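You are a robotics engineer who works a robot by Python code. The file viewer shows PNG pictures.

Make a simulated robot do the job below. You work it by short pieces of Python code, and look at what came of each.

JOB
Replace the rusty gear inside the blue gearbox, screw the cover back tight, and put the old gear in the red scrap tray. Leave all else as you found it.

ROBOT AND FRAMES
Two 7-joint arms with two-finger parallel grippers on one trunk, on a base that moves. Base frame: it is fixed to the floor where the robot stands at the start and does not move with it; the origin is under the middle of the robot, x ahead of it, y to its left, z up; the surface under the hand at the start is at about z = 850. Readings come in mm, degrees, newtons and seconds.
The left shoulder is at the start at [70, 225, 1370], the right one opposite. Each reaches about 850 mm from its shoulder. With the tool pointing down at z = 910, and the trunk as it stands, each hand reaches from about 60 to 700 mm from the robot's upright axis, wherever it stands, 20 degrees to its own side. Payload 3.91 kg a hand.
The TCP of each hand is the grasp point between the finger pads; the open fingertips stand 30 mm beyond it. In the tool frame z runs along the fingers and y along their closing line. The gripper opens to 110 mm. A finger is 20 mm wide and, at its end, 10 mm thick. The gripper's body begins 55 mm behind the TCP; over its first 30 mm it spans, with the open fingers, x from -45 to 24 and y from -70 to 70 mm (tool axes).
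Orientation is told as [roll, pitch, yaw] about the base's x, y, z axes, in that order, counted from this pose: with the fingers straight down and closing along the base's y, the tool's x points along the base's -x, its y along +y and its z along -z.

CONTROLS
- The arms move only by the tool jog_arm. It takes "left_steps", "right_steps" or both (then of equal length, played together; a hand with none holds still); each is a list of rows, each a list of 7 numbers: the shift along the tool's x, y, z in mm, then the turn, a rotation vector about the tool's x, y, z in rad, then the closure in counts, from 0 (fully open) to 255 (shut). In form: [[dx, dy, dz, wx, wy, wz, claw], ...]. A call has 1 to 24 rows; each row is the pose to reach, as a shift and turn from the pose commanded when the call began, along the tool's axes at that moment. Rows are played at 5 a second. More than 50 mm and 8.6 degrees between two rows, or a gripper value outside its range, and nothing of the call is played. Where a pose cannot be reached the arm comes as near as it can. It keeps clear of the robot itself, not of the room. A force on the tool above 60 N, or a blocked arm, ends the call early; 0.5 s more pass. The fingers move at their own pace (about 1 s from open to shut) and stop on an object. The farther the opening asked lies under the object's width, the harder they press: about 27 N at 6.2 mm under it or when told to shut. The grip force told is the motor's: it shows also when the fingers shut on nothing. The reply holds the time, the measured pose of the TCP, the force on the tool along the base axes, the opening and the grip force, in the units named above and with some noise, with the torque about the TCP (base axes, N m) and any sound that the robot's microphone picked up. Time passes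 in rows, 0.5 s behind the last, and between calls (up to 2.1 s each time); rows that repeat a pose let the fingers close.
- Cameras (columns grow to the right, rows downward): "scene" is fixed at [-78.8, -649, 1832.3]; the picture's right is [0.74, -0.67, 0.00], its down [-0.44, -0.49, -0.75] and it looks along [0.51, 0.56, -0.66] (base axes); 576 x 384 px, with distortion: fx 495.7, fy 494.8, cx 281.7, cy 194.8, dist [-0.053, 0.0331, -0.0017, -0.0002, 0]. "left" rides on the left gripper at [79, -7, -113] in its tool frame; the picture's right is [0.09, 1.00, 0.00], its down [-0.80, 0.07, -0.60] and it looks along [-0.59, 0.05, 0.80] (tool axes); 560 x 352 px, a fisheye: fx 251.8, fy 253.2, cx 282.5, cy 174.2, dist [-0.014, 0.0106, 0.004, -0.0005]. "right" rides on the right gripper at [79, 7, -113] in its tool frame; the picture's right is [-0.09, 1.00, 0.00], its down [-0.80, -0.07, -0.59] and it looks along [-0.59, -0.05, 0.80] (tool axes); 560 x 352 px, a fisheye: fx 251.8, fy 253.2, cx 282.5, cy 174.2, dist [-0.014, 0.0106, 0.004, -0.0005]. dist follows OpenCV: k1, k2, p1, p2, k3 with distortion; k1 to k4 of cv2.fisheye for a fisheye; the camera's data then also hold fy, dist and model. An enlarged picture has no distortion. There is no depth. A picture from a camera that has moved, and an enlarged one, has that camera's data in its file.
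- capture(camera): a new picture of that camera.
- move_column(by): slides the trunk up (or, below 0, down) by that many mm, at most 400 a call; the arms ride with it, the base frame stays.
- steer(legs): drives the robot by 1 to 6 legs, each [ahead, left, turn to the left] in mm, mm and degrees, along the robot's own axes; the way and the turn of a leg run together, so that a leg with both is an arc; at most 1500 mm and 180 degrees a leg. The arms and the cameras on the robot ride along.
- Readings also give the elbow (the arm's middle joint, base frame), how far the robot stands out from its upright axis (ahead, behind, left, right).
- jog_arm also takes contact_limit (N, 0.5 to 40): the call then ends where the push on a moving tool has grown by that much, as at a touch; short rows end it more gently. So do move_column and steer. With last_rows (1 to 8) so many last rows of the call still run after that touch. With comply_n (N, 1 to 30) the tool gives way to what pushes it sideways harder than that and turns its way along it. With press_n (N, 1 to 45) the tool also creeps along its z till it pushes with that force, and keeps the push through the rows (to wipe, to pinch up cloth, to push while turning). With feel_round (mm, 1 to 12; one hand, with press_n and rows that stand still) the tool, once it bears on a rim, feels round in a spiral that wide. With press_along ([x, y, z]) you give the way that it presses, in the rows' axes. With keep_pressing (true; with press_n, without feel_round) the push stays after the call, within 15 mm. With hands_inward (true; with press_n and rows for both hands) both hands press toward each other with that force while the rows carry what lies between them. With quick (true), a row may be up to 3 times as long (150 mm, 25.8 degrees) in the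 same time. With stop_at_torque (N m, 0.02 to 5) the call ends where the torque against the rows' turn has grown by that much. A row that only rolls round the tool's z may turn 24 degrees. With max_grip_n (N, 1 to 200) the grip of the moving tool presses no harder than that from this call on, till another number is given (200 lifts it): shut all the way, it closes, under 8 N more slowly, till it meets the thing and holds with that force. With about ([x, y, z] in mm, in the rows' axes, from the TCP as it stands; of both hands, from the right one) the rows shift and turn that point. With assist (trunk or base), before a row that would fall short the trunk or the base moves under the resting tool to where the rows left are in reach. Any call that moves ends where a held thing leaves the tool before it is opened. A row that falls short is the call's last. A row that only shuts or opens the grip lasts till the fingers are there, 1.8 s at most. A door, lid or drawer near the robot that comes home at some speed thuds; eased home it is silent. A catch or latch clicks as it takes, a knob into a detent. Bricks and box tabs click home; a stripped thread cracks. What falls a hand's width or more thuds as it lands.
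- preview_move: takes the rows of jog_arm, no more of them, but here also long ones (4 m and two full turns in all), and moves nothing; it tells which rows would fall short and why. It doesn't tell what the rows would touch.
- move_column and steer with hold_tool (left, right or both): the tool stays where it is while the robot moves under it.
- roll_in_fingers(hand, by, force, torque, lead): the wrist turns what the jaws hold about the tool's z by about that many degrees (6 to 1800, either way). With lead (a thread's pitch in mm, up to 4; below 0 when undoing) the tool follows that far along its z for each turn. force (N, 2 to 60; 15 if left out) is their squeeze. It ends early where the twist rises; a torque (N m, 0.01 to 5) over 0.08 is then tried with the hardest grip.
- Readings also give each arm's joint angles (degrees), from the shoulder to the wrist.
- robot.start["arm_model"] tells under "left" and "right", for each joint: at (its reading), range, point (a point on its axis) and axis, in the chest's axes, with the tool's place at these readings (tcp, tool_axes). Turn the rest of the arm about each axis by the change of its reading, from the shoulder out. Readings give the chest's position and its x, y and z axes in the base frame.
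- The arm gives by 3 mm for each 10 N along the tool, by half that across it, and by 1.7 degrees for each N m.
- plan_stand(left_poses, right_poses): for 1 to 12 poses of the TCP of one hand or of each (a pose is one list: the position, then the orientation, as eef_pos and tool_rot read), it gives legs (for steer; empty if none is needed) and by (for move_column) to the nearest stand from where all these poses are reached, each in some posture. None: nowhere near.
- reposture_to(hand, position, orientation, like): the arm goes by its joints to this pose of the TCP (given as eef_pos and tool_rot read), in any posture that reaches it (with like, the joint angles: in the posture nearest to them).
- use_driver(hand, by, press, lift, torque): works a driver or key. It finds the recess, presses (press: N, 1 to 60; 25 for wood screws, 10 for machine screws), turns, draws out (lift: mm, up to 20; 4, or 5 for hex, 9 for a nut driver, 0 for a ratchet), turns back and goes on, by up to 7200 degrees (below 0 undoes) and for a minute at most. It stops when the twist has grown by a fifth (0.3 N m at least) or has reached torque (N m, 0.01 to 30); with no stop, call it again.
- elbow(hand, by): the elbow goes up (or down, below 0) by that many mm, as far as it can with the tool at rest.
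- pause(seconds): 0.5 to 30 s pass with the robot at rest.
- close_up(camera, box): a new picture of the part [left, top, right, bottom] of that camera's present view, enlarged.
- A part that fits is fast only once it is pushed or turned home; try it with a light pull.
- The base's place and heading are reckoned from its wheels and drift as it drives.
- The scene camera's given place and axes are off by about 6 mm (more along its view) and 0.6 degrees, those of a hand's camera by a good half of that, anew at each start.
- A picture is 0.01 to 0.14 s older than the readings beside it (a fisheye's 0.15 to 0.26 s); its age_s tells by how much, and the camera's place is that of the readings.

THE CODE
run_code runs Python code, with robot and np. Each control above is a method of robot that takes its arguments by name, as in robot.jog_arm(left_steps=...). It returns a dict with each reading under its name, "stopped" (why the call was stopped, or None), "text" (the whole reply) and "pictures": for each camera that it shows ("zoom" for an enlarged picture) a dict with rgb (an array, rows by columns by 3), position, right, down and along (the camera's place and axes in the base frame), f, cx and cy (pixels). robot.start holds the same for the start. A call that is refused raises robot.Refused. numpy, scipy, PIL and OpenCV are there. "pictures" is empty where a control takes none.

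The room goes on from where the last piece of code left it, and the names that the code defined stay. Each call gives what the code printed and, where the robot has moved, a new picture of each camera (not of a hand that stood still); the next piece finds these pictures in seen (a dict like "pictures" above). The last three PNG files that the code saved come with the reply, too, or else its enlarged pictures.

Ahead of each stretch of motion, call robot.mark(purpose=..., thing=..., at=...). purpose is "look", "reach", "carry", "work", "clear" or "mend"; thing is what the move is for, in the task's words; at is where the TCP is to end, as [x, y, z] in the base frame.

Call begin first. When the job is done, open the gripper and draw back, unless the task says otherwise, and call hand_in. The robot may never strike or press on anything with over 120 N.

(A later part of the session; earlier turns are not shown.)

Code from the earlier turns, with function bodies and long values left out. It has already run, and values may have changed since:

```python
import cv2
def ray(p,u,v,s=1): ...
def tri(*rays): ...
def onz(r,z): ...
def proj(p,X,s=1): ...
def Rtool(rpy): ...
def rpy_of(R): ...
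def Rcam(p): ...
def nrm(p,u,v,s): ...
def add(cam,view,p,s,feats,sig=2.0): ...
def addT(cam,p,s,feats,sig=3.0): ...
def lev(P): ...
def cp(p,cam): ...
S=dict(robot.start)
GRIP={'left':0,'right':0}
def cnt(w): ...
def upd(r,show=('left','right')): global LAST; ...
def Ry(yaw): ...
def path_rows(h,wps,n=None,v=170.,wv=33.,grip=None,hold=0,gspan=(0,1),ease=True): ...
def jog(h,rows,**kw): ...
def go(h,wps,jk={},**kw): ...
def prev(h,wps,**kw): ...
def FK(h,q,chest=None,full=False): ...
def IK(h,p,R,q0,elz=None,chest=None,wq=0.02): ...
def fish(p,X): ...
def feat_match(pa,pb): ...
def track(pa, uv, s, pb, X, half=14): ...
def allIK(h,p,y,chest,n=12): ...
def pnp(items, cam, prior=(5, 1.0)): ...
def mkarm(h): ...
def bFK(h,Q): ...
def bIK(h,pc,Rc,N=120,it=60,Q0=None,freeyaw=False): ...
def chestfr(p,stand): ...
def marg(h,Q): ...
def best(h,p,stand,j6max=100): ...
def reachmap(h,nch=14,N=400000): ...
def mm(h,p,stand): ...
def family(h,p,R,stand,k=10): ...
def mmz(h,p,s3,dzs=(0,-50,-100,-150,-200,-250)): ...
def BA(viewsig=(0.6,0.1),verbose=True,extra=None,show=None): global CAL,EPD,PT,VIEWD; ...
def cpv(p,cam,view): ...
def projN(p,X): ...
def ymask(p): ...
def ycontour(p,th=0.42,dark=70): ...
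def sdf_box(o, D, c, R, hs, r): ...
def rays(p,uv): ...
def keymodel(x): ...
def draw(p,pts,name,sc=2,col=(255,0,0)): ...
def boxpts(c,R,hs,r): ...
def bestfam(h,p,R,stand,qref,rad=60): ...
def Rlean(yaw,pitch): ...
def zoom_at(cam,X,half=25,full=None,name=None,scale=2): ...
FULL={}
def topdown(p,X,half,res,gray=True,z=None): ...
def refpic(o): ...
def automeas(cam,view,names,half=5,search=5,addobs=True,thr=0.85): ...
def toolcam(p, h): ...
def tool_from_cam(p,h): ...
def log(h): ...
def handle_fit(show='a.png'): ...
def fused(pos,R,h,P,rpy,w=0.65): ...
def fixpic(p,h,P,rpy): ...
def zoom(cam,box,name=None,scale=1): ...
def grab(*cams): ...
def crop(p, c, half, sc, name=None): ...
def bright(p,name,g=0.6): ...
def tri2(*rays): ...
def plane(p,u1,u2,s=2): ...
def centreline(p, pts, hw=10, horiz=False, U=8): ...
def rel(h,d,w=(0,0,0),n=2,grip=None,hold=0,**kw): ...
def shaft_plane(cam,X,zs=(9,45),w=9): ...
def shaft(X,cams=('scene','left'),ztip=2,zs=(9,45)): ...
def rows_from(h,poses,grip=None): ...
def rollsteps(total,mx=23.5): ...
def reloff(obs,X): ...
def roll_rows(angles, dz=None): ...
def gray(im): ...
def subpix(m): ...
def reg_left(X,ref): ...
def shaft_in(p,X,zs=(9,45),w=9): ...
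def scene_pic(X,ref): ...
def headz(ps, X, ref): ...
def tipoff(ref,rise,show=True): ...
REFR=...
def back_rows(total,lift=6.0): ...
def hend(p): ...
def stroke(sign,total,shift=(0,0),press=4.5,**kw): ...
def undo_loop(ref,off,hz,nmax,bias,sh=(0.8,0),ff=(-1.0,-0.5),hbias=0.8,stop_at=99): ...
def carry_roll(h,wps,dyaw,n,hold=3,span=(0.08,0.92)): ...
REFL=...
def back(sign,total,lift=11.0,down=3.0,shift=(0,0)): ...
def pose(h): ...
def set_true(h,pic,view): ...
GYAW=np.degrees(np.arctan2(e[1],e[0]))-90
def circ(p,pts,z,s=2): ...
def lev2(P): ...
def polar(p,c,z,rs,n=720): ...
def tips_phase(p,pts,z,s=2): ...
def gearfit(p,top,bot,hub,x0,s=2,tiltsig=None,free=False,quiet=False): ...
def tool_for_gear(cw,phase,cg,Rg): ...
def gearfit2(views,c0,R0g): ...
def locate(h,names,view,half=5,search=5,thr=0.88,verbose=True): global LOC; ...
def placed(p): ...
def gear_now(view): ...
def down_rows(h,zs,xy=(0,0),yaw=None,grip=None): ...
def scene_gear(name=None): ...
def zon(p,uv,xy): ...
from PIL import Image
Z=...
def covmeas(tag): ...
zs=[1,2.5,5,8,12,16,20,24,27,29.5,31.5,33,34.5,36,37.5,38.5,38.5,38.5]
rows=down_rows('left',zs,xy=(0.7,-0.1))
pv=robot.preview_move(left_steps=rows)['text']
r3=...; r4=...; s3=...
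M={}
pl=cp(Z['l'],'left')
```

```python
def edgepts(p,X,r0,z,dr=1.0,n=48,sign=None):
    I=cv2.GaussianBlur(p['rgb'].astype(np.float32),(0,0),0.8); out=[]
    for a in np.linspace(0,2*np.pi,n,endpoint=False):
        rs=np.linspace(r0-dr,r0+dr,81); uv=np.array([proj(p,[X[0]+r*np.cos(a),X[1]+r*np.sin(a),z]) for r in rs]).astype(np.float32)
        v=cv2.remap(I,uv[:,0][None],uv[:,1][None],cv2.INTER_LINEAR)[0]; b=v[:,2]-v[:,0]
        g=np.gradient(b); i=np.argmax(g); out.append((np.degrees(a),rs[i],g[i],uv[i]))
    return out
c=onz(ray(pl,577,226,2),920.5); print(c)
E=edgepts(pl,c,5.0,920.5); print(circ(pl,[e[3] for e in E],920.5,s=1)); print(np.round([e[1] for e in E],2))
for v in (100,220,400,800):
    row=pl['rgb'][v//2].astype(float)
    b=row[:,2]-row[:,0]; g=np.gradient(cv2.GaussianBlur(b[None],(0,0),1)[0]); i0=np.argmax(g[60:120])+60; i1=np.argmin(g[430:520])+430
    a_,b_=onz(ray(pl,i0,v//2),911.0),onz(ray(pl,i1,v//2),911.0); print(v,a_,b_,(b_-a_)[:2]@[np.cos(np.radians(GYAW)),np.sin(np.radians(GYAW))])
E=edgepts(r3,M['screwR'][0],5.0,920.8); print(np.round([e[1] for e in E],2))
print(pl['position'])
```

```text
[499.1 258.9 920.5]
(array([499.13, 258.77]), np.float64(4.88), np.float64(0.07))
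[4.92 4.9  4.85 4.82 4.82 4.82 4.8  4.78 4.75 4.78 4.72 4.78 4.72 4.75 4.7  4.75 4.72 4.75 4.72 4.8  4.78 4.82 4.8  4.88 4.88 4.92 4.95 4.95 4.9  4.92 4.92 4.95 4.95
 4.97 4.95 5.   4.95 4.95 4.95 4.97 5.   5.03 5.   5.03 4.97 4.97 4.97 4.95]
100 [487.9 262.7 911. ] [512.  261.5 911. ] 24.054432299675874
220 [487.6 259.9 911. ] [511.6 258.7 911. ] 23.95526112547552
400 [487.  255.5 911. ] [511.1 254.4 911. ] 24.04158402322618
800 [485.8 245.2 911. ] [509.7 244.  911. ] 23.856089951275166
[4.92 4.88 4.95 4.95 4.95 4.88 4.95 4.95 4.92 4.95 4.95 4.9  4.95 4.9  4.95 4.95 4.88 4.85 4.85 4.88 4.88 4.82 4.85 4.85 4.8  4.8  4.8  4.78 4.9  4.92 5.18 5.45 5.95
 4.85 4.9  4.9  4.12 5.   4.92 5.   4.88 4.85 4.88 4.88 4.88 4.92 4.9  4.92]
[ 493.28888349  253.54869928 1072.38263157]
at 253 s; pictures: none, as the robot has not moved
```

```python
def camat(h,P,yaw):
    t=toolcam(FULL[h],h); R=Ry(yaw); q=dict(t); q['position']=np.array(P)+R@t['position']; q['right'],q['down'],q['along']=(R@Rcam(t)).T; return q
for P,y in (((590,535,1136),-6.6),((590,535,1136),-25),((560,540,1120),-25),((560,540,1120),-40),((540,540,1100),-30),((600,530,1100),-30)):
    q=camat('left',P,y); print(P,y,[fish(q,PT[n]+[0,0,3]).round(0).tolist() for n in ('screwL','screwR')],q['position'].round(0))
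P0=pose('left')[0]
rows=path_rows('left',[(P0+[0,0,45],-97.8),(P0+[25,70,115],-80),((585,535,1125),-25)],v=190,wv=38,grip=0,gspan=(0.2,1),hold=3)
print(len(rows),robot.preview_move(left_steps=rows)['text'][:300])
print(REFR.keys())
```

```text
(590, 535, 1136) -6.6 [[94.0, 44.0], [29.0, 58.0]] [ 507.  538. 1251.]
(590, 535, 1136) -25 [[101.0, 100.0], [49.0, 130.0]] [ 513.  564. 1251.]
(560, 540, 1120) -25 [[103.0, 120.0], [51.0, 147.0]] [ 483.  569. 1235.]
(560, 540, 1120) -40 [[125.0, 158.0], [83.0, 193.0]] [ 493.  588. 1235.]
(540, 540, 1100) -30 [[110.0, 149.0], [61.0, 176.0]] [ 466.  576. 1215.]
(600, 530, 1100) -30 [[92.0, 117.0], [45.0, 152.0]] [ 526.  566. 1215.]
17 every row is in reach
dict_keys(['X', 'img', 'corners', 'head', 'sshift'])
at 253 s; pictures: scene
```

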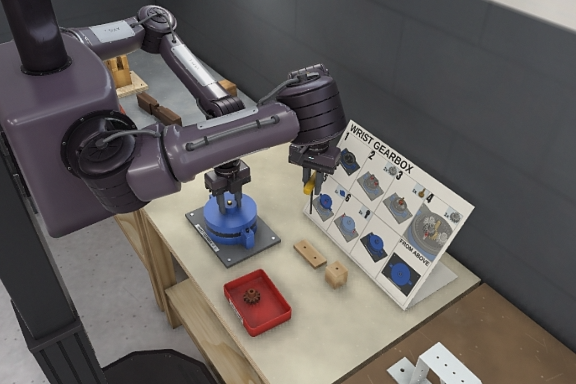

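```python
P0=pose('left')[0]
GRIP['left']=cnt(62)
mv=path_rows('left',[(P0+[0,0,45],-97.8),(P0+[25,70,115],-80),((580,545,1136),-25)],v=190,wv=38,grip=0,gspan=(0.1,0.9),hold=3)
GRIP['left']=255
rows=[[0,0,0.8,0,0,0,255],[0,0,0.8,0,0,0,cnt(62)],[0,0,0.8,0,0,0,cnt(62)]]+mv
pv=robot.preview_move(left_steps=rows)['text']; print(len(rows),pv[:100])
if 'every row' in pv:
    robot.mark(purpose='clear',thing='gearbox cover',at=[580,545,1136])
    r=jog('left',rows)
    grab('scene','left','right')
    Z['sL']=zoom_at('scene',PT['screwL'],32,name='zs.png')
    Z['lL']=zoom_at('left',PT['screwL'],22,name='zl.png')
    Z['rr']=zoom('right',[390,5,490,115],'zr.png',2)
```

```text
21 every row is in reach
t 258.2 stopped None
  left [580.1, 543.6, 1136.1] [0.1, -0.2, -24.9] F [0.1, 0.1, -0.3] T [-0.04, 0.02, -0.04] w 107.8 g 0.1 q [122.9, 72.1, -125.4, 98.5, -84.5, 8.8, 95.4]
   left_mean force [-0.16, -0.19, 0.14]
   right_mean force [-0.16, 0.09, -0.59]
   left joints allow a turn about the tool's z of [270.0, -70.0]
   stops so far 1
at 258 s; pictures: scene, left, zs.png, zl.png, zr.png
```

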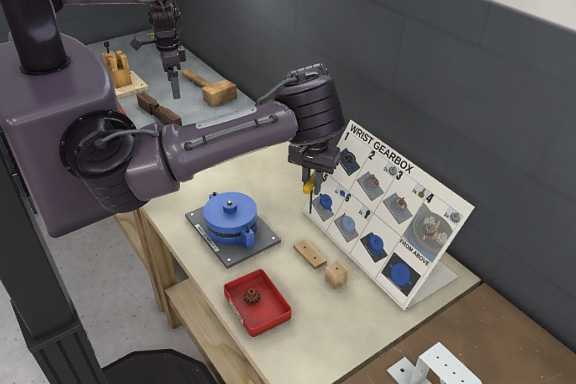

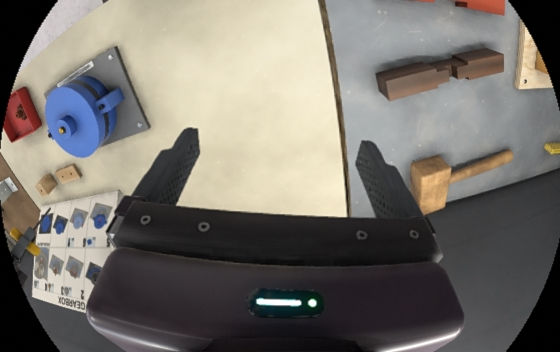

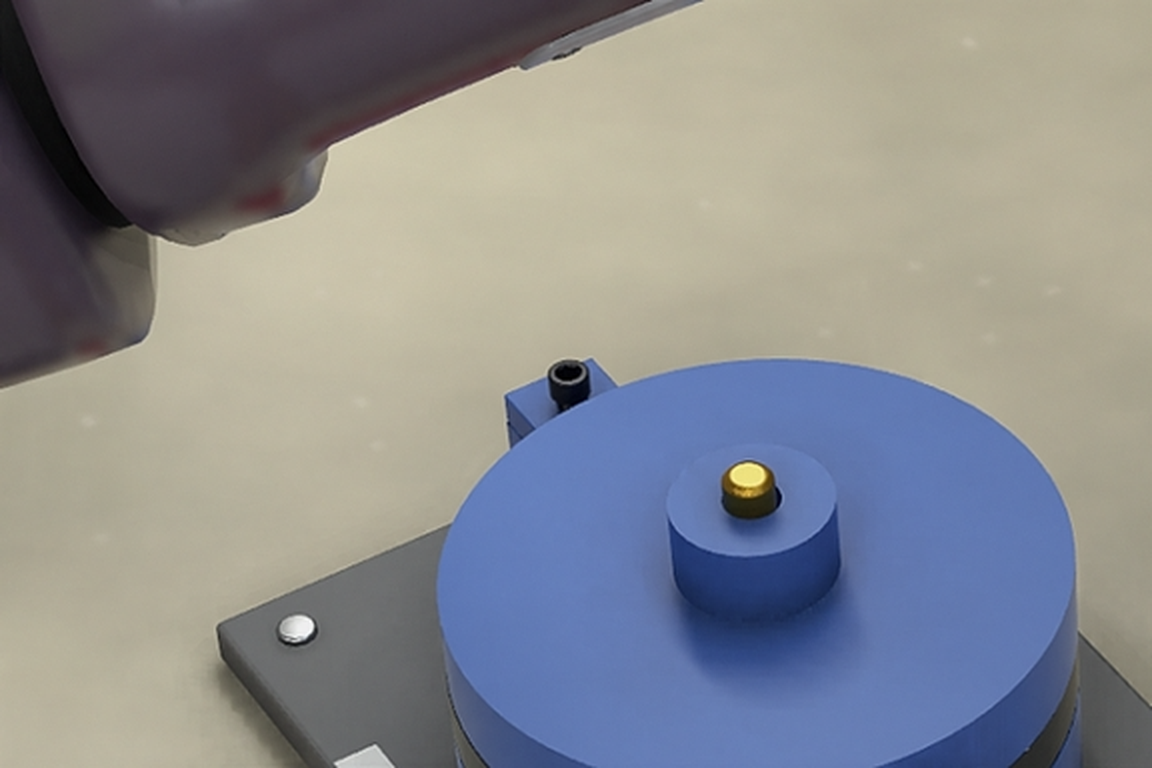

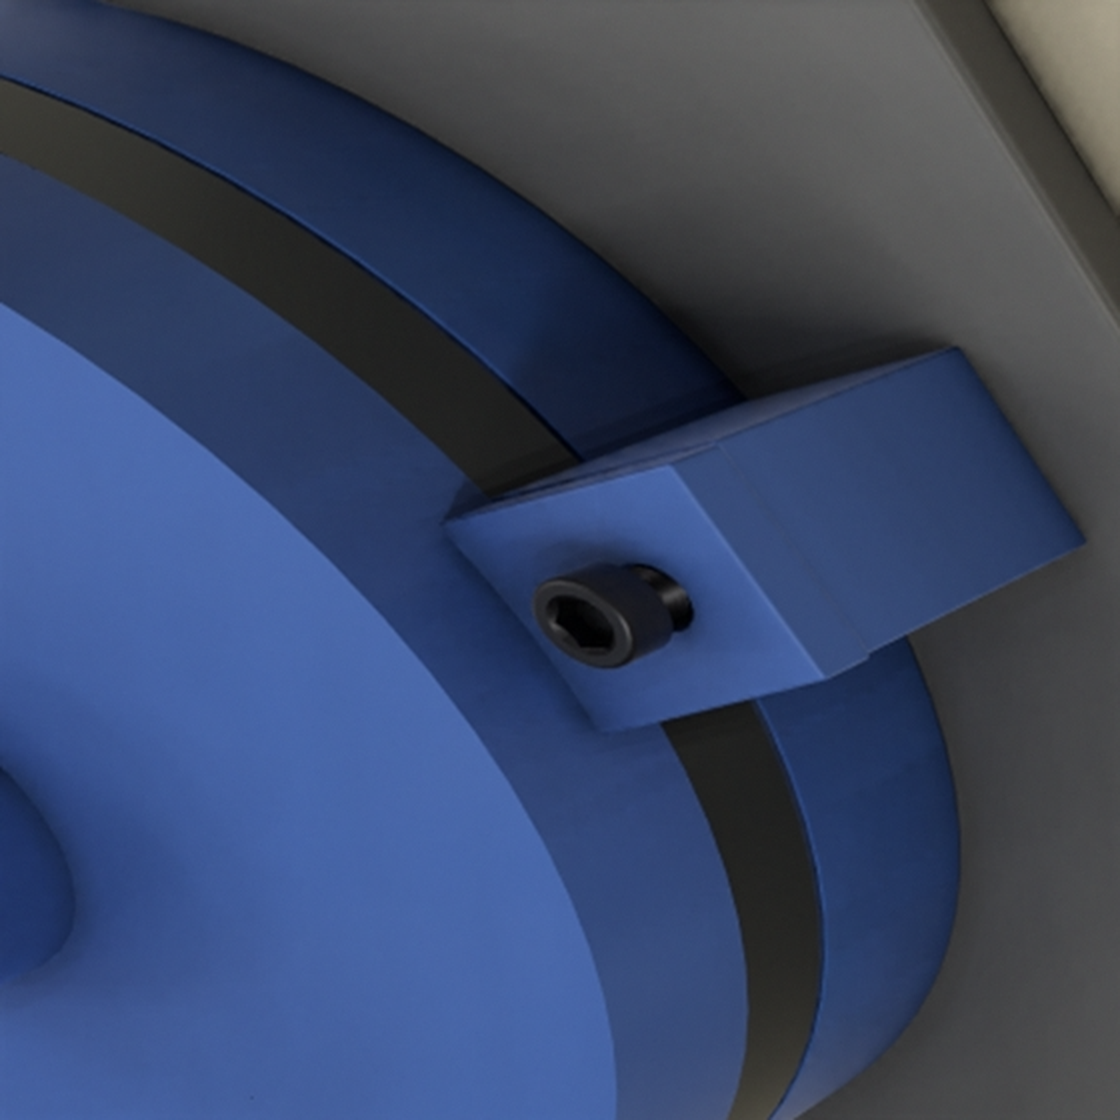

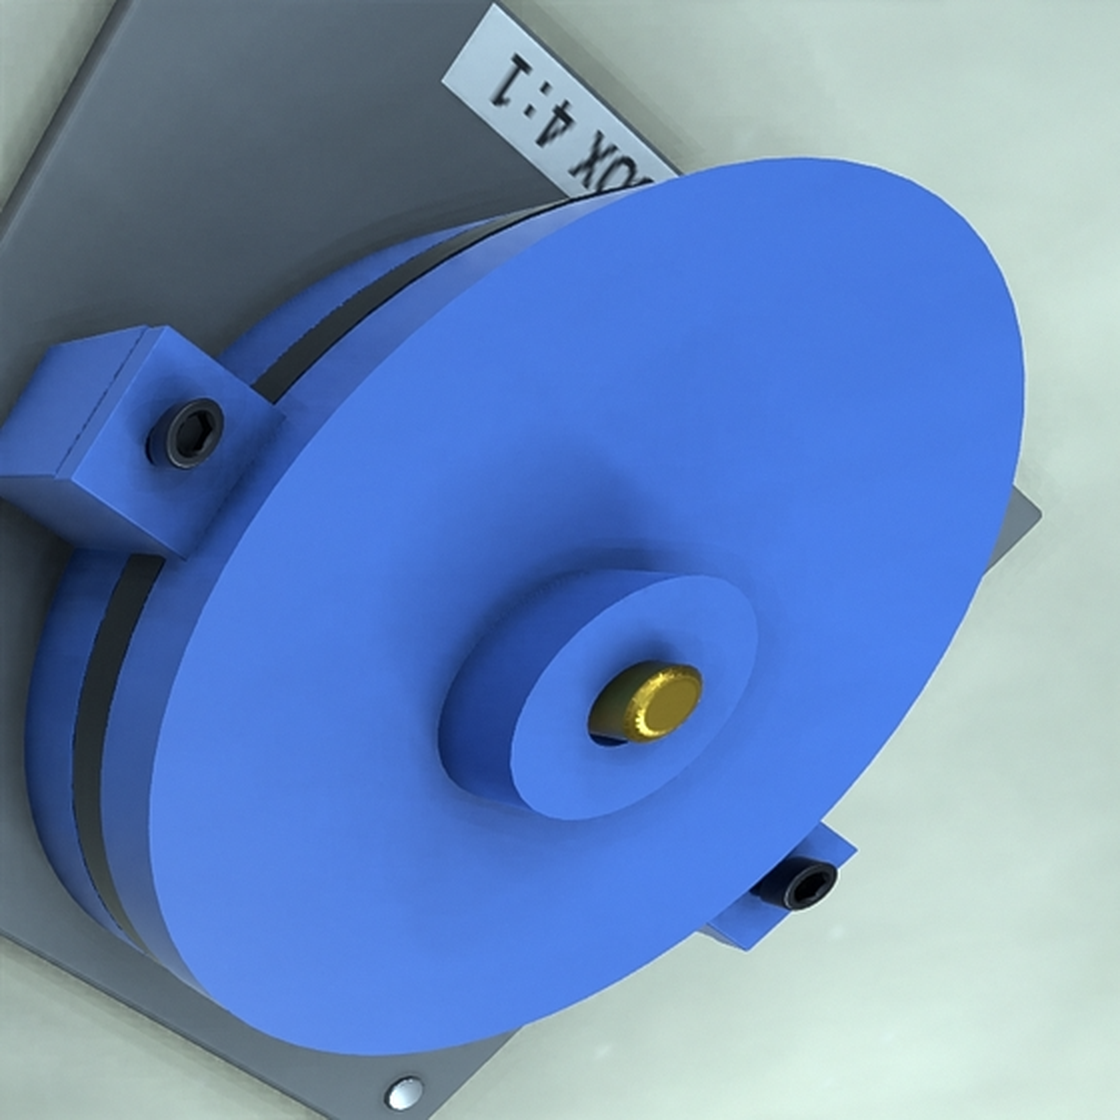

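```python
for R_ in (REFR,REFL): print({k:(v if k!='img' else type(v)) for k,v in R_.items()})
locate('right',['rvNR','rvFR','rvFL','lab1','lab4','h1','h2','khole'],'cov4')
Z['rR']=placed(zoom_at('right',PT['screwR']+[0,0,3.5],12)); Z['rL']=placed(zoom_at('right',PT['screwL']+[0,0,3.5],12))
Z['sR']=zoom_at('scene',PT['screwR'],32); Z['lR']=zoom_at('left',PT['screwR']+[0,0,3.5],12); Z['lL']=zoom_at('left',PT['screwL']+[0,0,3.5],15)
ims=[]
for n,ks in (('screwR',(('rR',None),('sR','scene'),('lR','left'))),('screwL',(('rL',None),('sL','scene'),('lL','left')))):
    row=[]
    for k,c in ks:
        p=Z[k] if c is None else cp(Z[k],c)
        I=topdown(p,np.r_[PT[n][:2],920.6],9,0.05)
        I=(255*(np.clip(I,0,255)/255.)**0.5).astype(np.uint8)
        if I.ndim==2: I=np.dstack([I]*3)
        I=np.ascontiguousarray(I); cv2.drawMarker(I,(180,180),(255,0,0),cv2.MARKER_CROSS,14); row.append(I)
    ims.append(np.hstack(row))
Image.fromarray(np.vstack(ims)).save('a.png')
```

```text
{'X': array([477.85472775,  83.42869758, 916.97258411]), 'img': <class 'dict'>, 'corners': [(195, 112), (580, 630)], 'head': array([442.28780207, 392.13402938]), 'sshift': array([-0.00033866, -0.00024342])}
{'X': array([500.65178873, 257.97904598, 916.98634298]), 'img': <class 'dict'>, 'corners': [(612, 214), (770, 636)], 'head': array([436., 406.]), 'sshift': array([-0.00002126,  0.00010884]), 'k': 4, 'half': 18}
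cov4 {'rvFR': (0.95, [-0.3, -1.3]), 'rvFL': (0.98, [-0.3, -1.6]), 'h1': (1.0, [-0.6, -1.2]), 'h2': (1.0, [-0.5, -1.1]), 'khole': (0.79, [-0.7, -1.3])}
right true [ 599.98  -20.07 1079.48] [ 0.01  0.03 22.73] corr [ 0.35  0.99  0.34  0.02 -0.01  0.04] n 4 rms 0.33
at 258 s; pictures: a.png
```

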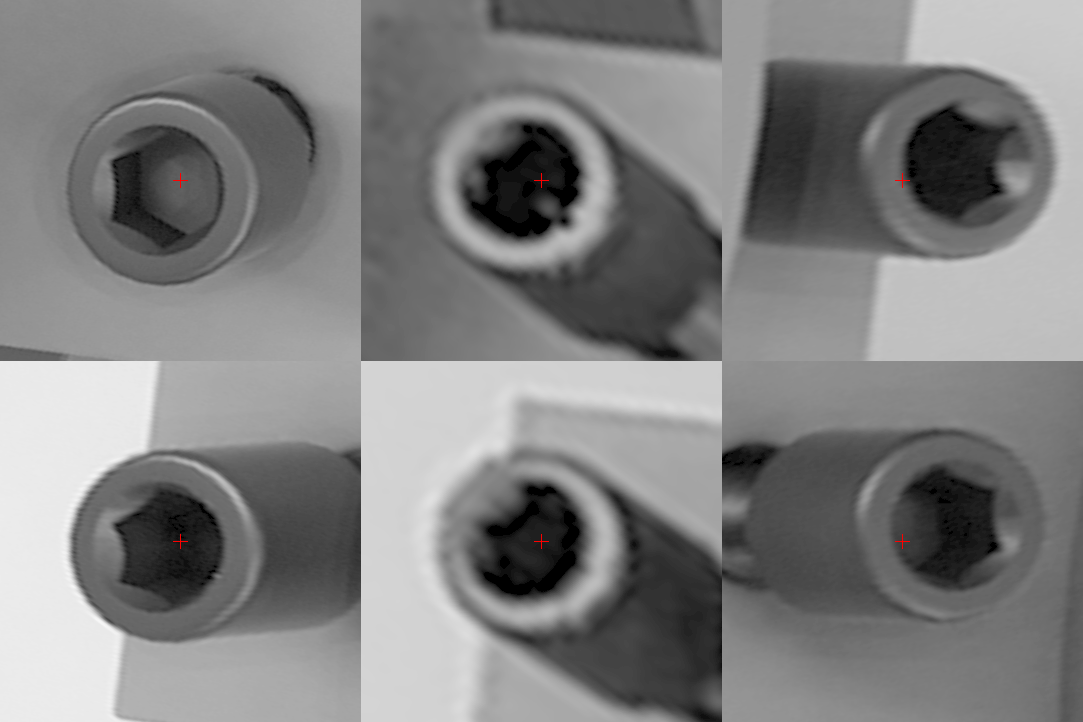

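```python
def mkref(X,app_s,app_l,pl_old,k,half):
    ref=dict(X=np.array(X,float),k=k,half=half)
    ps=cp(zoom_at('scene',ref['X']+[0,0,17],16),'scene')
    ref['sshift']=(proj(ps,app_s)-proj(ps,np.r_[X[:2],920.6]))/ps['f']
    p=cp(zoom_at('left',ref['X']+[0,0,15],half),'left'); c=crop(p,proj(p,ref['X']+[0,0,2]),35*k,12//k)
    q=cp(pl_old,'left'); d=Rcam(q).T@(np.r_[app_l[:2],X[2]]-q['position'])
    ref['head']=np.array([c['cx']+c['f']*d[0]/d[2],c['cy']+c['f']*d[1]/d[2]]); ref['img']=c
    return ref
REFL=mkref([499.6,259.0,917.0],[499.7,258.95,920.6],[500.5,255.85],Z['lL'],4,18)
REFR=mkref([476.7,84.6,917.0],[476.85,84.6,920.6],[477.85,80.9],Z['lR'],2,12)
ims=[]
for R_ in (REFL,REFR):
    im=R_['img']['rgb'].copy(); u=R_['head']; cv2.drawMarker(im,(int(u[0]),int(u[1])),(255,0,0),cv2.MARKER_CROSS,14); ims.append(im); print(im.shape,u)
Image.fromarray(np.hstack(ims)).save('a.png')
print(robot.start['arm_model']['right'])
P0=pose('right')[0]
for yaw in (338,):
    rows=carry_roll('right',[(585,60,1082),(530,220,1078),(502,256,1055),(499.5,258.8,1034)],yaw-S['right_tool_rot'][2],18,hold=4)
    print(np.round(rows,2).tolist()); print(robot.preview_move(right_steps=rows)['text'][:600])
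```

```text
(840, 840, 3) [416.67572009 441.02425972]
(840, 840, 3) [449.49052265 464.77855995]
{'at': [12.2, -7.33, -30.97, 97.78, 0.2, -111.84, 31.55], 'range': [[-66.0, 170.0], [-23.0, 147.0], [-147.0, 147.0], [2.0, 144.0], [-84.0, 84.0], [-115.0, 115.0], [-172.0, 172.0]], 'point': [[65.2, -157.7, 0.1], [65.2, -227.7, 0.0], [84.4, -216.0, -87.2], [145.6, -178.6, -285.6], [376.3, -35.7, -196.3], [435.5, 0.6, -168.0], [435.8, 0.8, -223.0]], 'axis': [[0.0, -1.0, -0.002], [-0.9767, 0.0004, -0.2147], [0.213, 0.1296, -0.9684], [0.5261, -0.8504, 0.0019], [0.3224, 0.1974, -0.9258], [0.5233, -0.8521, 0.0006], [0.0059, 0.003, -1.0]], 'slides': [False, False, False, False, False, False, False], 'tcp': [436.6, 1.2, -358.0], 'tool_axes': [[-1.0, -0.0001, -0.0059], [-0.0002, 1.0, 0.003], [0.0059, 0.003, -1.0]]}
[[-2.22, 8.38, -0.43, 0.0, 0.0, -0.0, 255.0], [-5.92, 23.42, -1.15, 0.0, 0.0, -0.0, 255.0], [-10.15, 42.48, -1.88, 0.0, 0.0, -0.37, 255.0], [-13.96, 61.84, -2.36, 0.0, 0.0, -0.77, 255.0], [-17.43, 81.49, -2.51, 0.0, 0.0, -1.16, 255.0], [-20.64, 102.08, -2.45, 0.0, 0.0, -1.56, 255.0], [-23.55, 123.69, -2.27, 0.0, 0.0, -1.96, 255.0], [-26.06, 145.87, -1.98, 0.0, 0.0, -2.35, 255.0], [-28.03, 168.15, -1.56, 0.0, 0.0, -2.75, 255.0], [-29.34, 190.07, -1.01, 0.0, 0.0, -3.15, 255.0], [-29.88, 211.18, -0.31, 0.0, 0.0, -3.55, 255.0], [-29.52, 231.0, 0.55, 0.0, 0.0, -3.94, 255.0], [-28.14, 249.09, 1.57, 0.0, 0.0, -4.34, 255.0], [-24.07, 268.18, 6.5, 0.0, 0.0, -4.74, 255.0], [-18.73, 285.44, 16.15, 0.0, 0.0, -5.13, 255.0], [-16.01, 293.35, 27.19, 0.0, 0.0, -5.5, 255.0], [-15.23, 295.61, 38.38, 0.0, 0.0, -5.5, 255.0], [-15.09, 296.02, 45.54, 0.0, 0.0, -5.5, 255.0], [-15.09, 296.02, 45.54, 0.0, 0.0, -5.5, 255.0], [-15.09, 296.02, 45.54, 0.0, 0.0, -5.5, 255.0], [-15.09, 296.02, 45.54, 0.0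, 0.0, -5.5, 255.0], [-15.09, 296.02, 45.54, 0.0, 0.0, -5.5, 255.0]]
every row is in reach
at 258 s; pictures: scene, a.png
```

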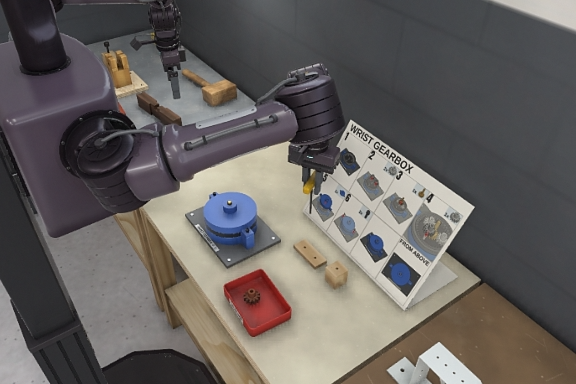

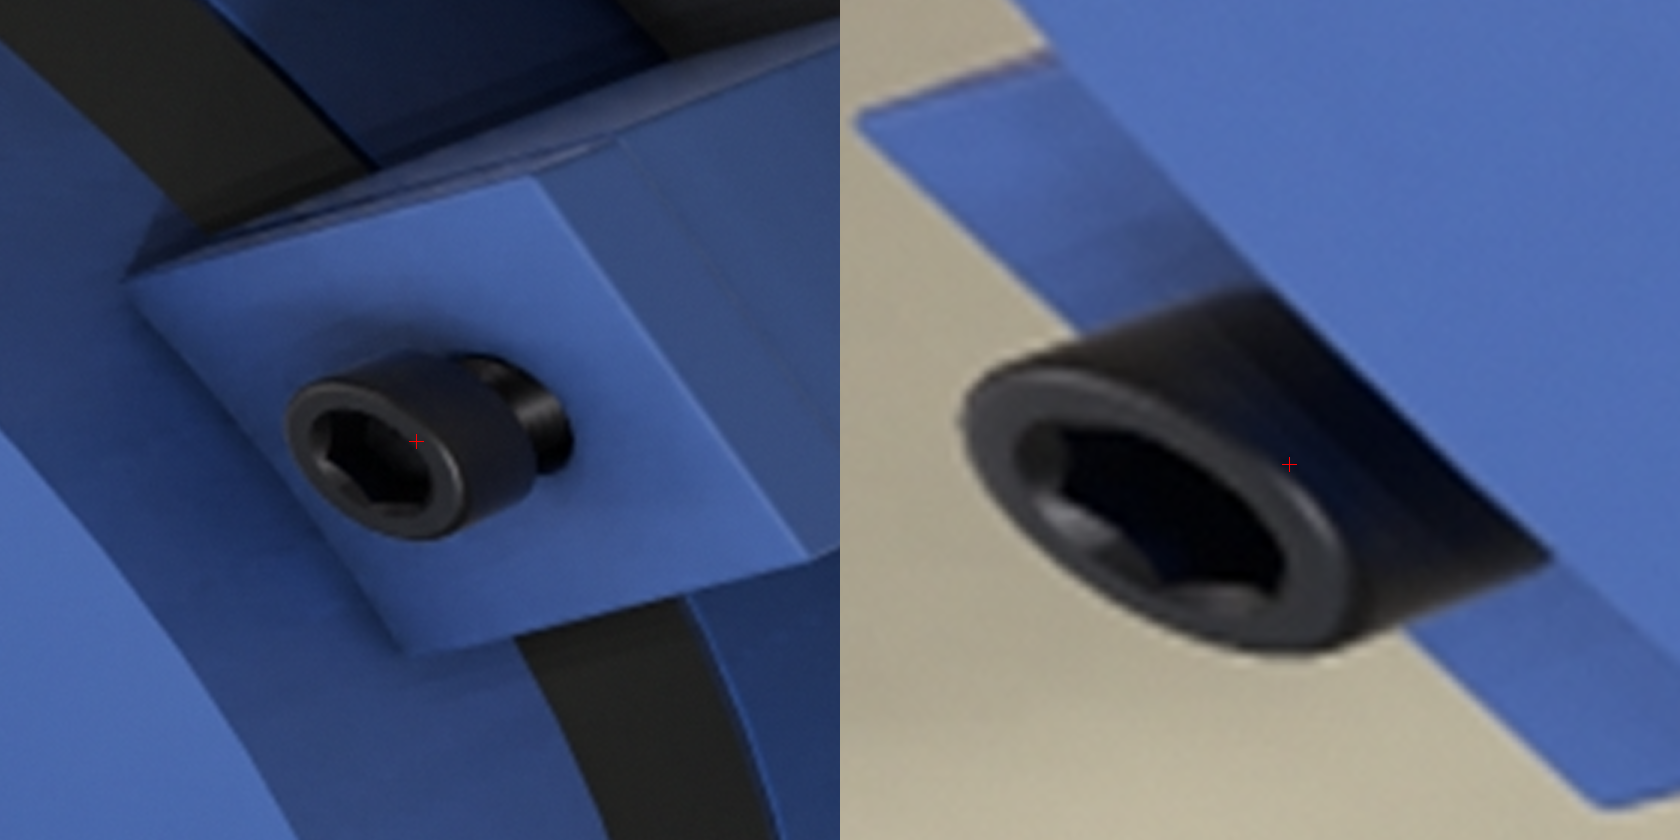

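```python
REFL['corners']=[(535,180),(785,565)]; REFR['corners']=[(60,125),(766,790)]
robot.mark(purpose='reach',thing='left cover screw',at=[499.5,258.8,1023])
r=jog('right',rows,quick=True)
REFL['z0']=10
print(tipoff(REFL,3.6))
```

```text
t 262.7 stopped None
  right [499.6, 257.4, 1034.3] [0.0, 0.1, -22.2] F [0.6, 0.9, 0.2] T [0.03, -0.01, -0.02] w 17.5 g 26.5 q [109.2, -18.7, -125.3, 83.4, -50.0, 22.3, -149.9]
   left_mean force [-0.11, -0.28, 0.23]
   right_mean force [-0.06, 0.07, -0.63]
   right joints allow a turn about the tool's z of [340.0, -10.0]
   stops so far 1
  tip xy [-0.8  -1.14] per cam [ 0.06 -0.79] lean [-0.008  0.014] [(0.8, 5.0), (0.85, 5.5)] head rise (3.9, 125)
(array([-0.79869801, -1.13874383]), 3.9)
at 263 s; pictures: scene, right, a.png
```

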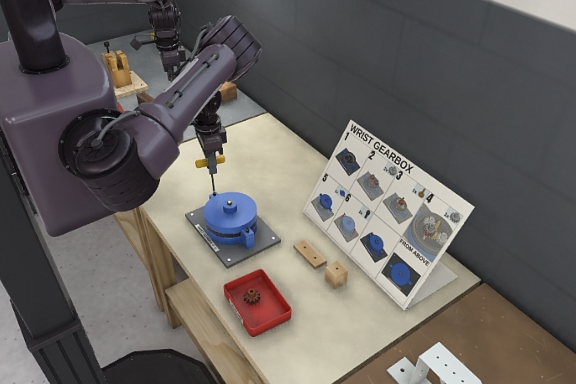

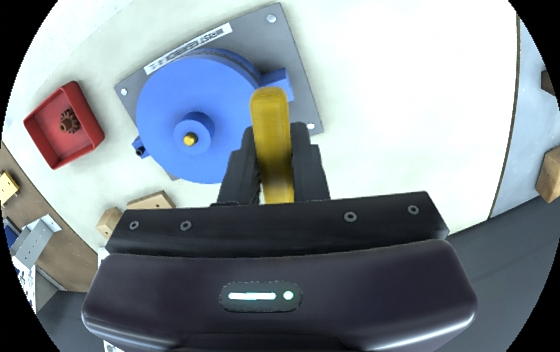

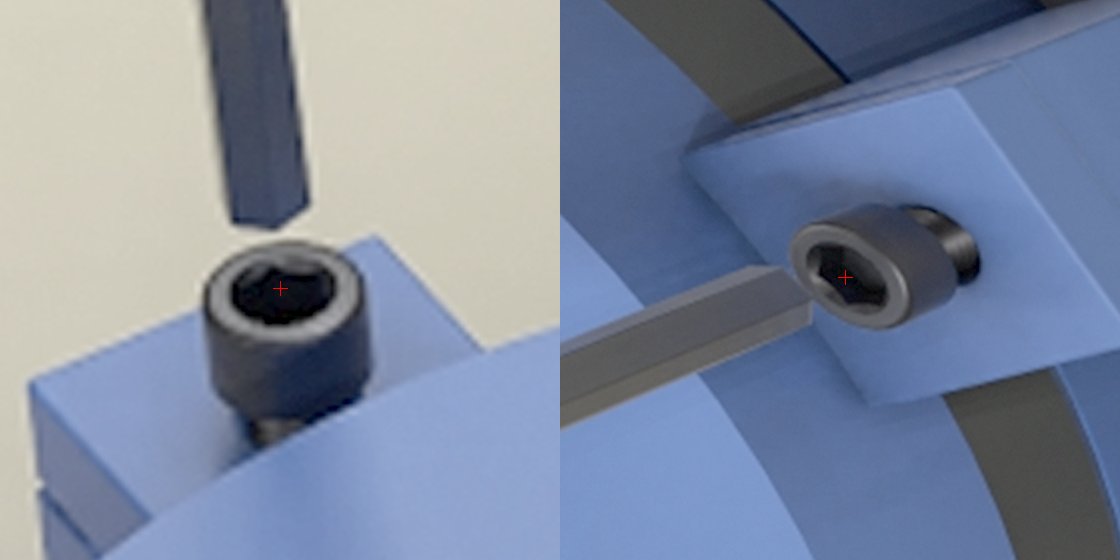

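```python
r=rel('right',(0.6,0.6,-5.0),n=2,hold=4)
REFL['z0']=7
print(tipoff(REFL,3.6))
```

```text
t 264.0 stopped None
  right [500.0, 259.6, 1029.1] [0.0, 0.1, -22.2] F [-0.1, -1.1, -0.4] T [-0.02, -0.01, 0.0] w 17.5 g 27.5 q [108.6, -19.2, -125.8, 82.7, -49.7, 22.1, -150.0]
   left_mean force [-0.03, -0.06, -0.09]
   right_mean force [0.02, 0.2, -0.63]
   right joints allow a turn about the tool's z of [340.0, -10.0]
   stops so far 1
  tip xy [-0.27 -0.02] per cam [ 0.22 -0.27] lean [-0.006  0.013] [(0.81, 5.0), (0.86, 5.5)] head rise (3.85, 121)
(array([-0.27029099, -0.02439604]), 3.85)
at 264 s; pictures: scene, right, a.png
```

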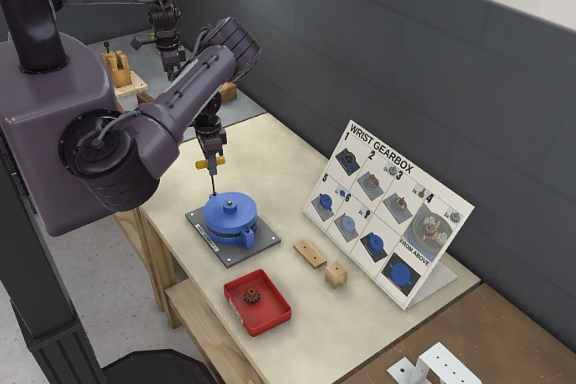

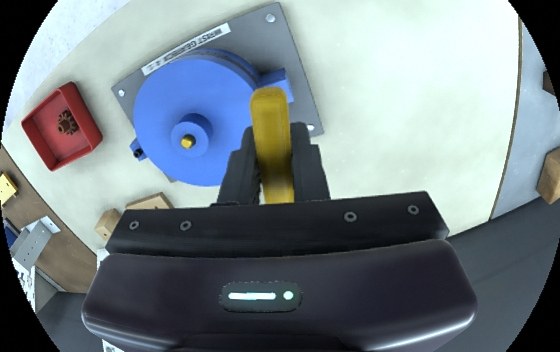

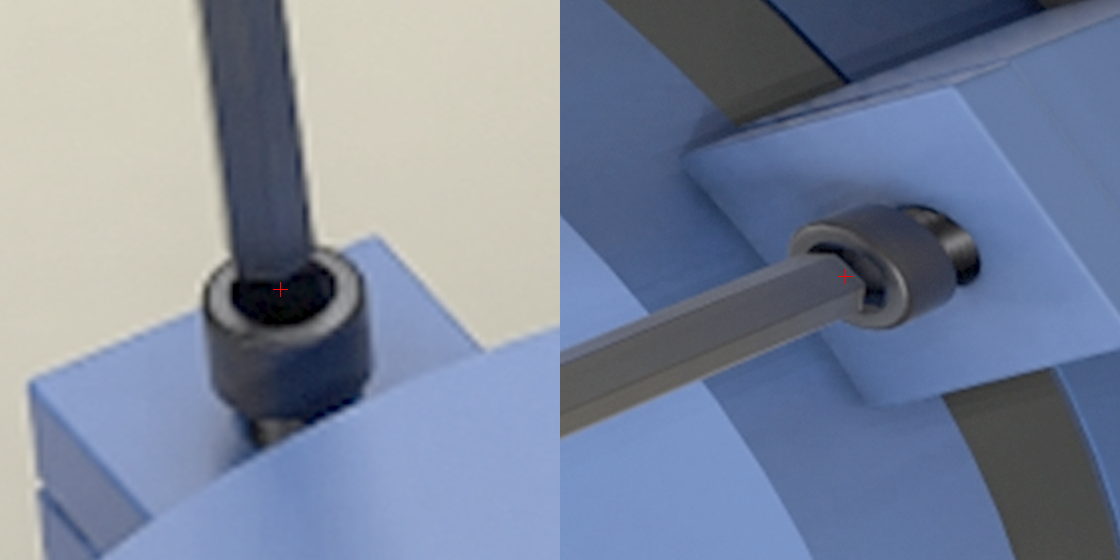

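```python
robot.mark(purpose='work',thing='left cover screw',at=[499.6,259,1020])
r=stroke(-1,303,shift=(0.2,-0.3),stop_at_torque=0.35)
print(tipoff(REFL,2.8))
```

```text
t 268.5 stopped None
  right [500.3, 259.3, 1022.8] [0.2, 0.5, 34.9] F [-1.1, -0.9, 3.5] T [-0.04, 0.1, 0.01] w 17.5 g 27.5 q [78.4, -10.4, -93.3, 71.4, -85.2, -10.2, 130.3]
   right joints allow a turn about the tool's z of [40.0, -220.0]
   stops so far 1
  tip xy [-0.09 -0.52] per cam [-0.2  -0.08] lean [-0.008 -0.013] [(0.87, 5.0), (0.84, 5.5)] head rise (3.05, 128)
(array([-0.09063313, -0.51529468]), 3.05)
at 268 s; pictures: scene, right, a.png
```

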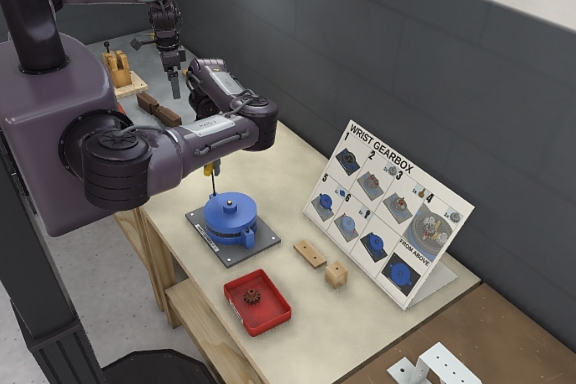

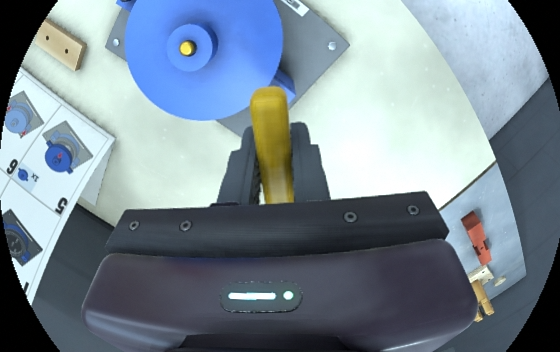

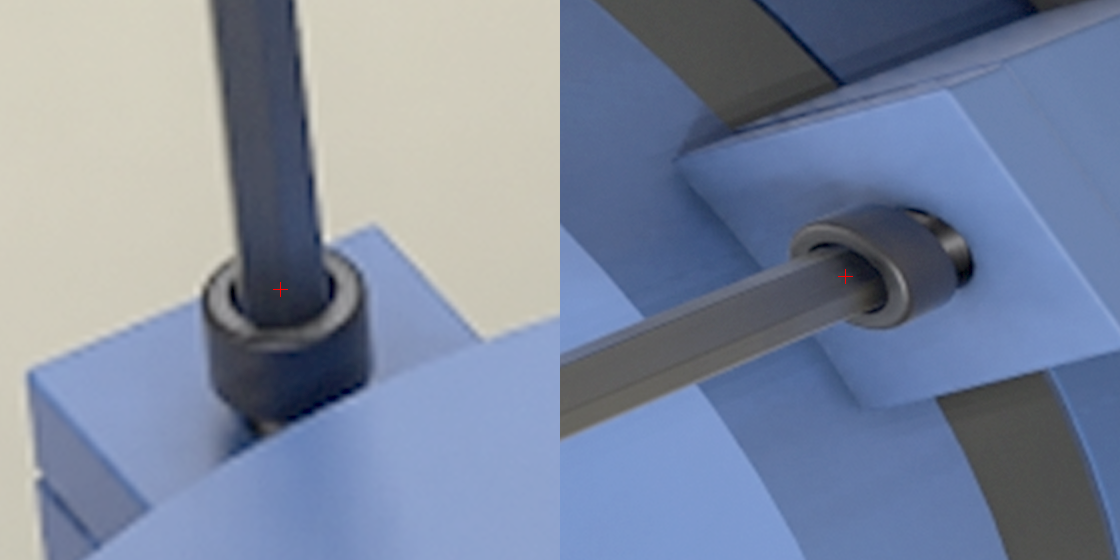

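```python
r=back(-1,303)
print(tipoff(REFL,2.8))
```

```text
t 272.7 stopped None
  right [500.4, 259.2, 1028.5] [0.1, 0.1, -22.0] F [0.4, 0.1, -1.3] T [-0.02, -0.02, 0.04] w 17.5 g 26.6 q [105.3, -17.7, -123.0, 81.5, -54.2, 19.5, -153.3]
   left_mean force [0.04, -0.21, -0.01]
   right_mean force [-0.07, -0.08, -0.48]
   right joints allow a turn about the tool's z of [340.0, -20.0]
   stops so far 1
  tip xy [ 1.04 -0.17] per cam [-0.96  1.04] lean [-0.018  0.005] [(0.81, 5.0), (0.86, 5.5)] head rise (3.05, 122)
(array([ 1.03825557, -0.1655945 ]), 3.05)
at 273 s; pictures: scene, right, a.png
```

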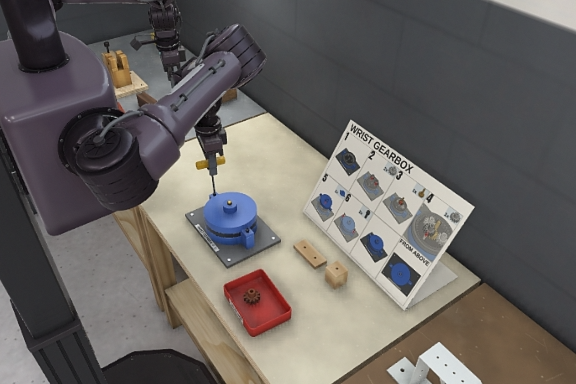

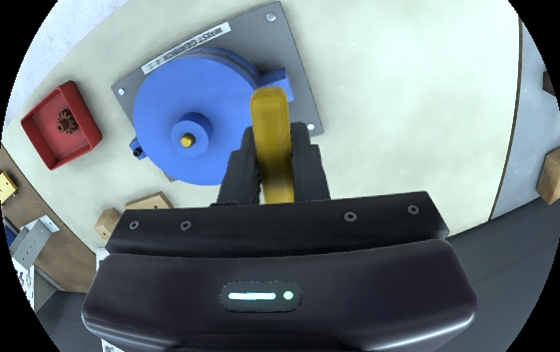

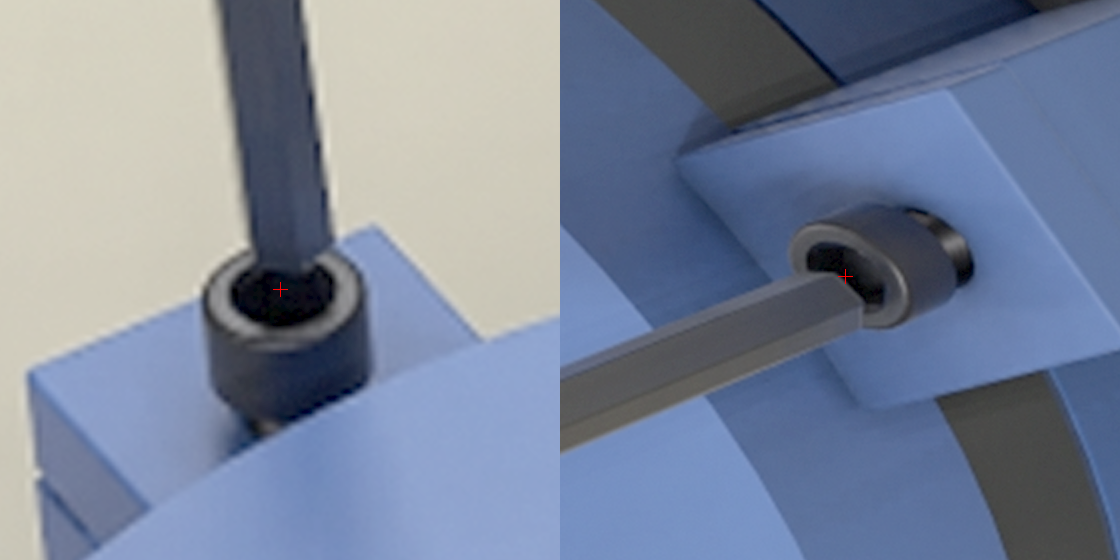

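```python
ps=scene_pic(REFL['X'],REFL); REFL['sshift']=REFL['sshift']+np.array([0.9/ps['f'],0])
r=stroke(-1,303,shift=(-1.0,-0.2),stop_at_torque=0.35)
o=tipoff(REFL,2.0)
if r['stopped'] is None and o[1]<2.5:
    r=back(-1,303,shift=(-0.6,0))
    o=tipoff(REFL,2.0)
```

```text
t 277.3 stopped None
  right [499.2, 259.4, 1022.1] [-0.2, 0.1, 34.8] F [0.3, -0.2, 3.5] T [-0.11, 0.08, 0.0] w 17.5 g 27.0 q [77.8, -10.5, -93.3, 71.5, -85.3, -11.3, 130.5]
   right joints allow a turn about the tool's z of [40.0, -220.0]
   stops so far 1
  tip xy [-0.18 -0.19] per cam [ 0.05 -0.18] lean [-0.014 -0.003] [(0.88, 5.0), (0.88, 5.5)] head rise (2.35, 137)
t 281.4 stopped None
  right [498.8, 257.8, 1028.4] [-0.1, 0.2, -21.8] F [-0.5, -0.3, 0.3] T [0.02, -0.02, 0.02] w 17.5 g 26.5 q [105.8, -17.6, -123.0, 82.0, -54.1, 19.8, -153.3]
   left_mean force [-0.06, 0.25, -0.16]
   right_mean force [0.45, 0.01, -0.31]
   right joints allow a turn about the tool's z of [340.0, -20.0]
   stops so far 1
  tip xy [-0.49 -0.91] per cam [-0.07 -0.48] lean [-0.014  0.016] [(0.8, 5.0), (0.85, 5.5)] head rise (2.4, 140)
at 281 s; pictures: scene, a.png
```

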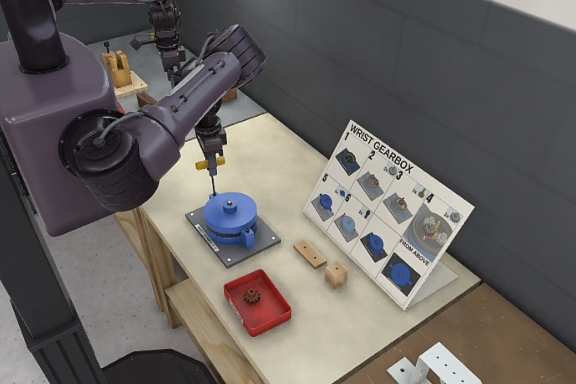

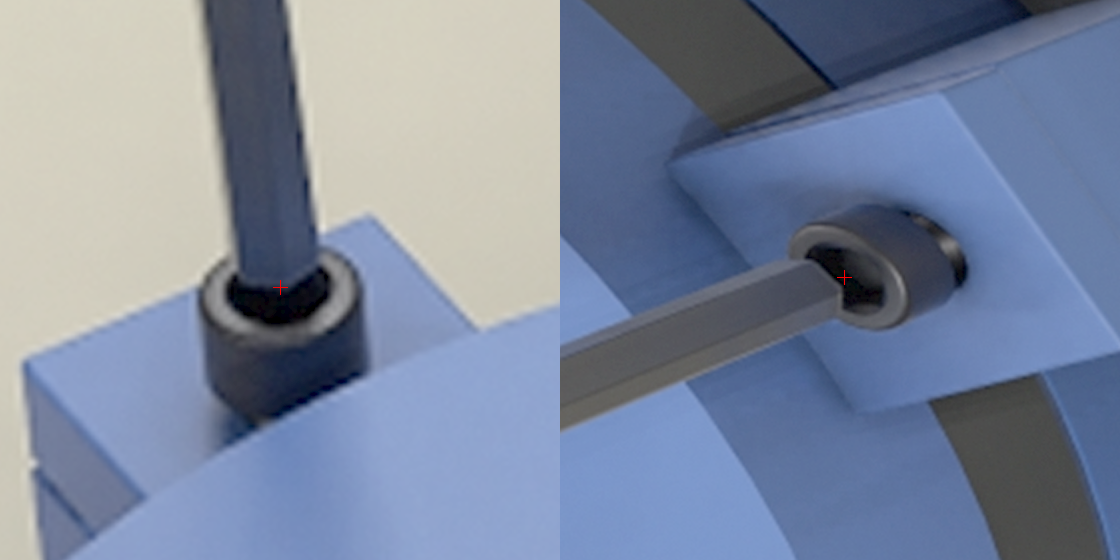

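```python
r=stroke(-1,303,shift=(0.4,0.7),stop_at_torque=0.35)
o=tipoff(REFL,1.2)
if r['stopped'] is None and o[1]<1.9:
    r=back(-1,303,shift=(-0.3,0))
    o=tipoff(REFL,1.2)
    Z['lL']=zoom_at('left',PT['screwL'],12,name='zl.png')
```

```text
t 286.1 stopped None
  right [498.3, 259.2, 1021.7] [-0.2, -0.3, 34.8] F [0.3, -0.4, 2.1] T [-0.02, -0.09, 0.04] w 17.5 g 27.2 q [78.0, -10.0, -93.3, 72.5, -85.0, -11.3, 130.9]
   right joints allow a turn about the tool's z of [40.0, -220.0]
   stops so far 1
  tip xy [-0.14 -0.1 ] per cam [ 0.07 -0.14] lean [-0.012  0.004] [(0.88, 5.1), (0.88, 5.5)] head rise (1.55, 136)
t 290.1 stopped None
  right [498.3, 260.3, 1028.1] [-0.1, -0.1, -22.3] F [0.1, -0.2, -1.1] T [0.01, 0.03, -0.04] w 17.5 g 27.6 q [105.4, -17.6, -122.5, 81.9, -54.7, 19.3, -152.9]
   left_mean force [0.44, 0.19, 0.03]
   right_mean force [-0.06, -0.04, -0.32]
   right joints allow a turn about the tool's z of [340.0, -20.0]
   stops so far 1
  tip xy [-0.84  0.19] per cam [ 0.82 -0.84] lean [-0.016  0.016] [(0.82, 5.0), (0.83, 5.5)] head rise (1.6, 136)
at 290 s; pictures: scene, a.png, zl.png
```

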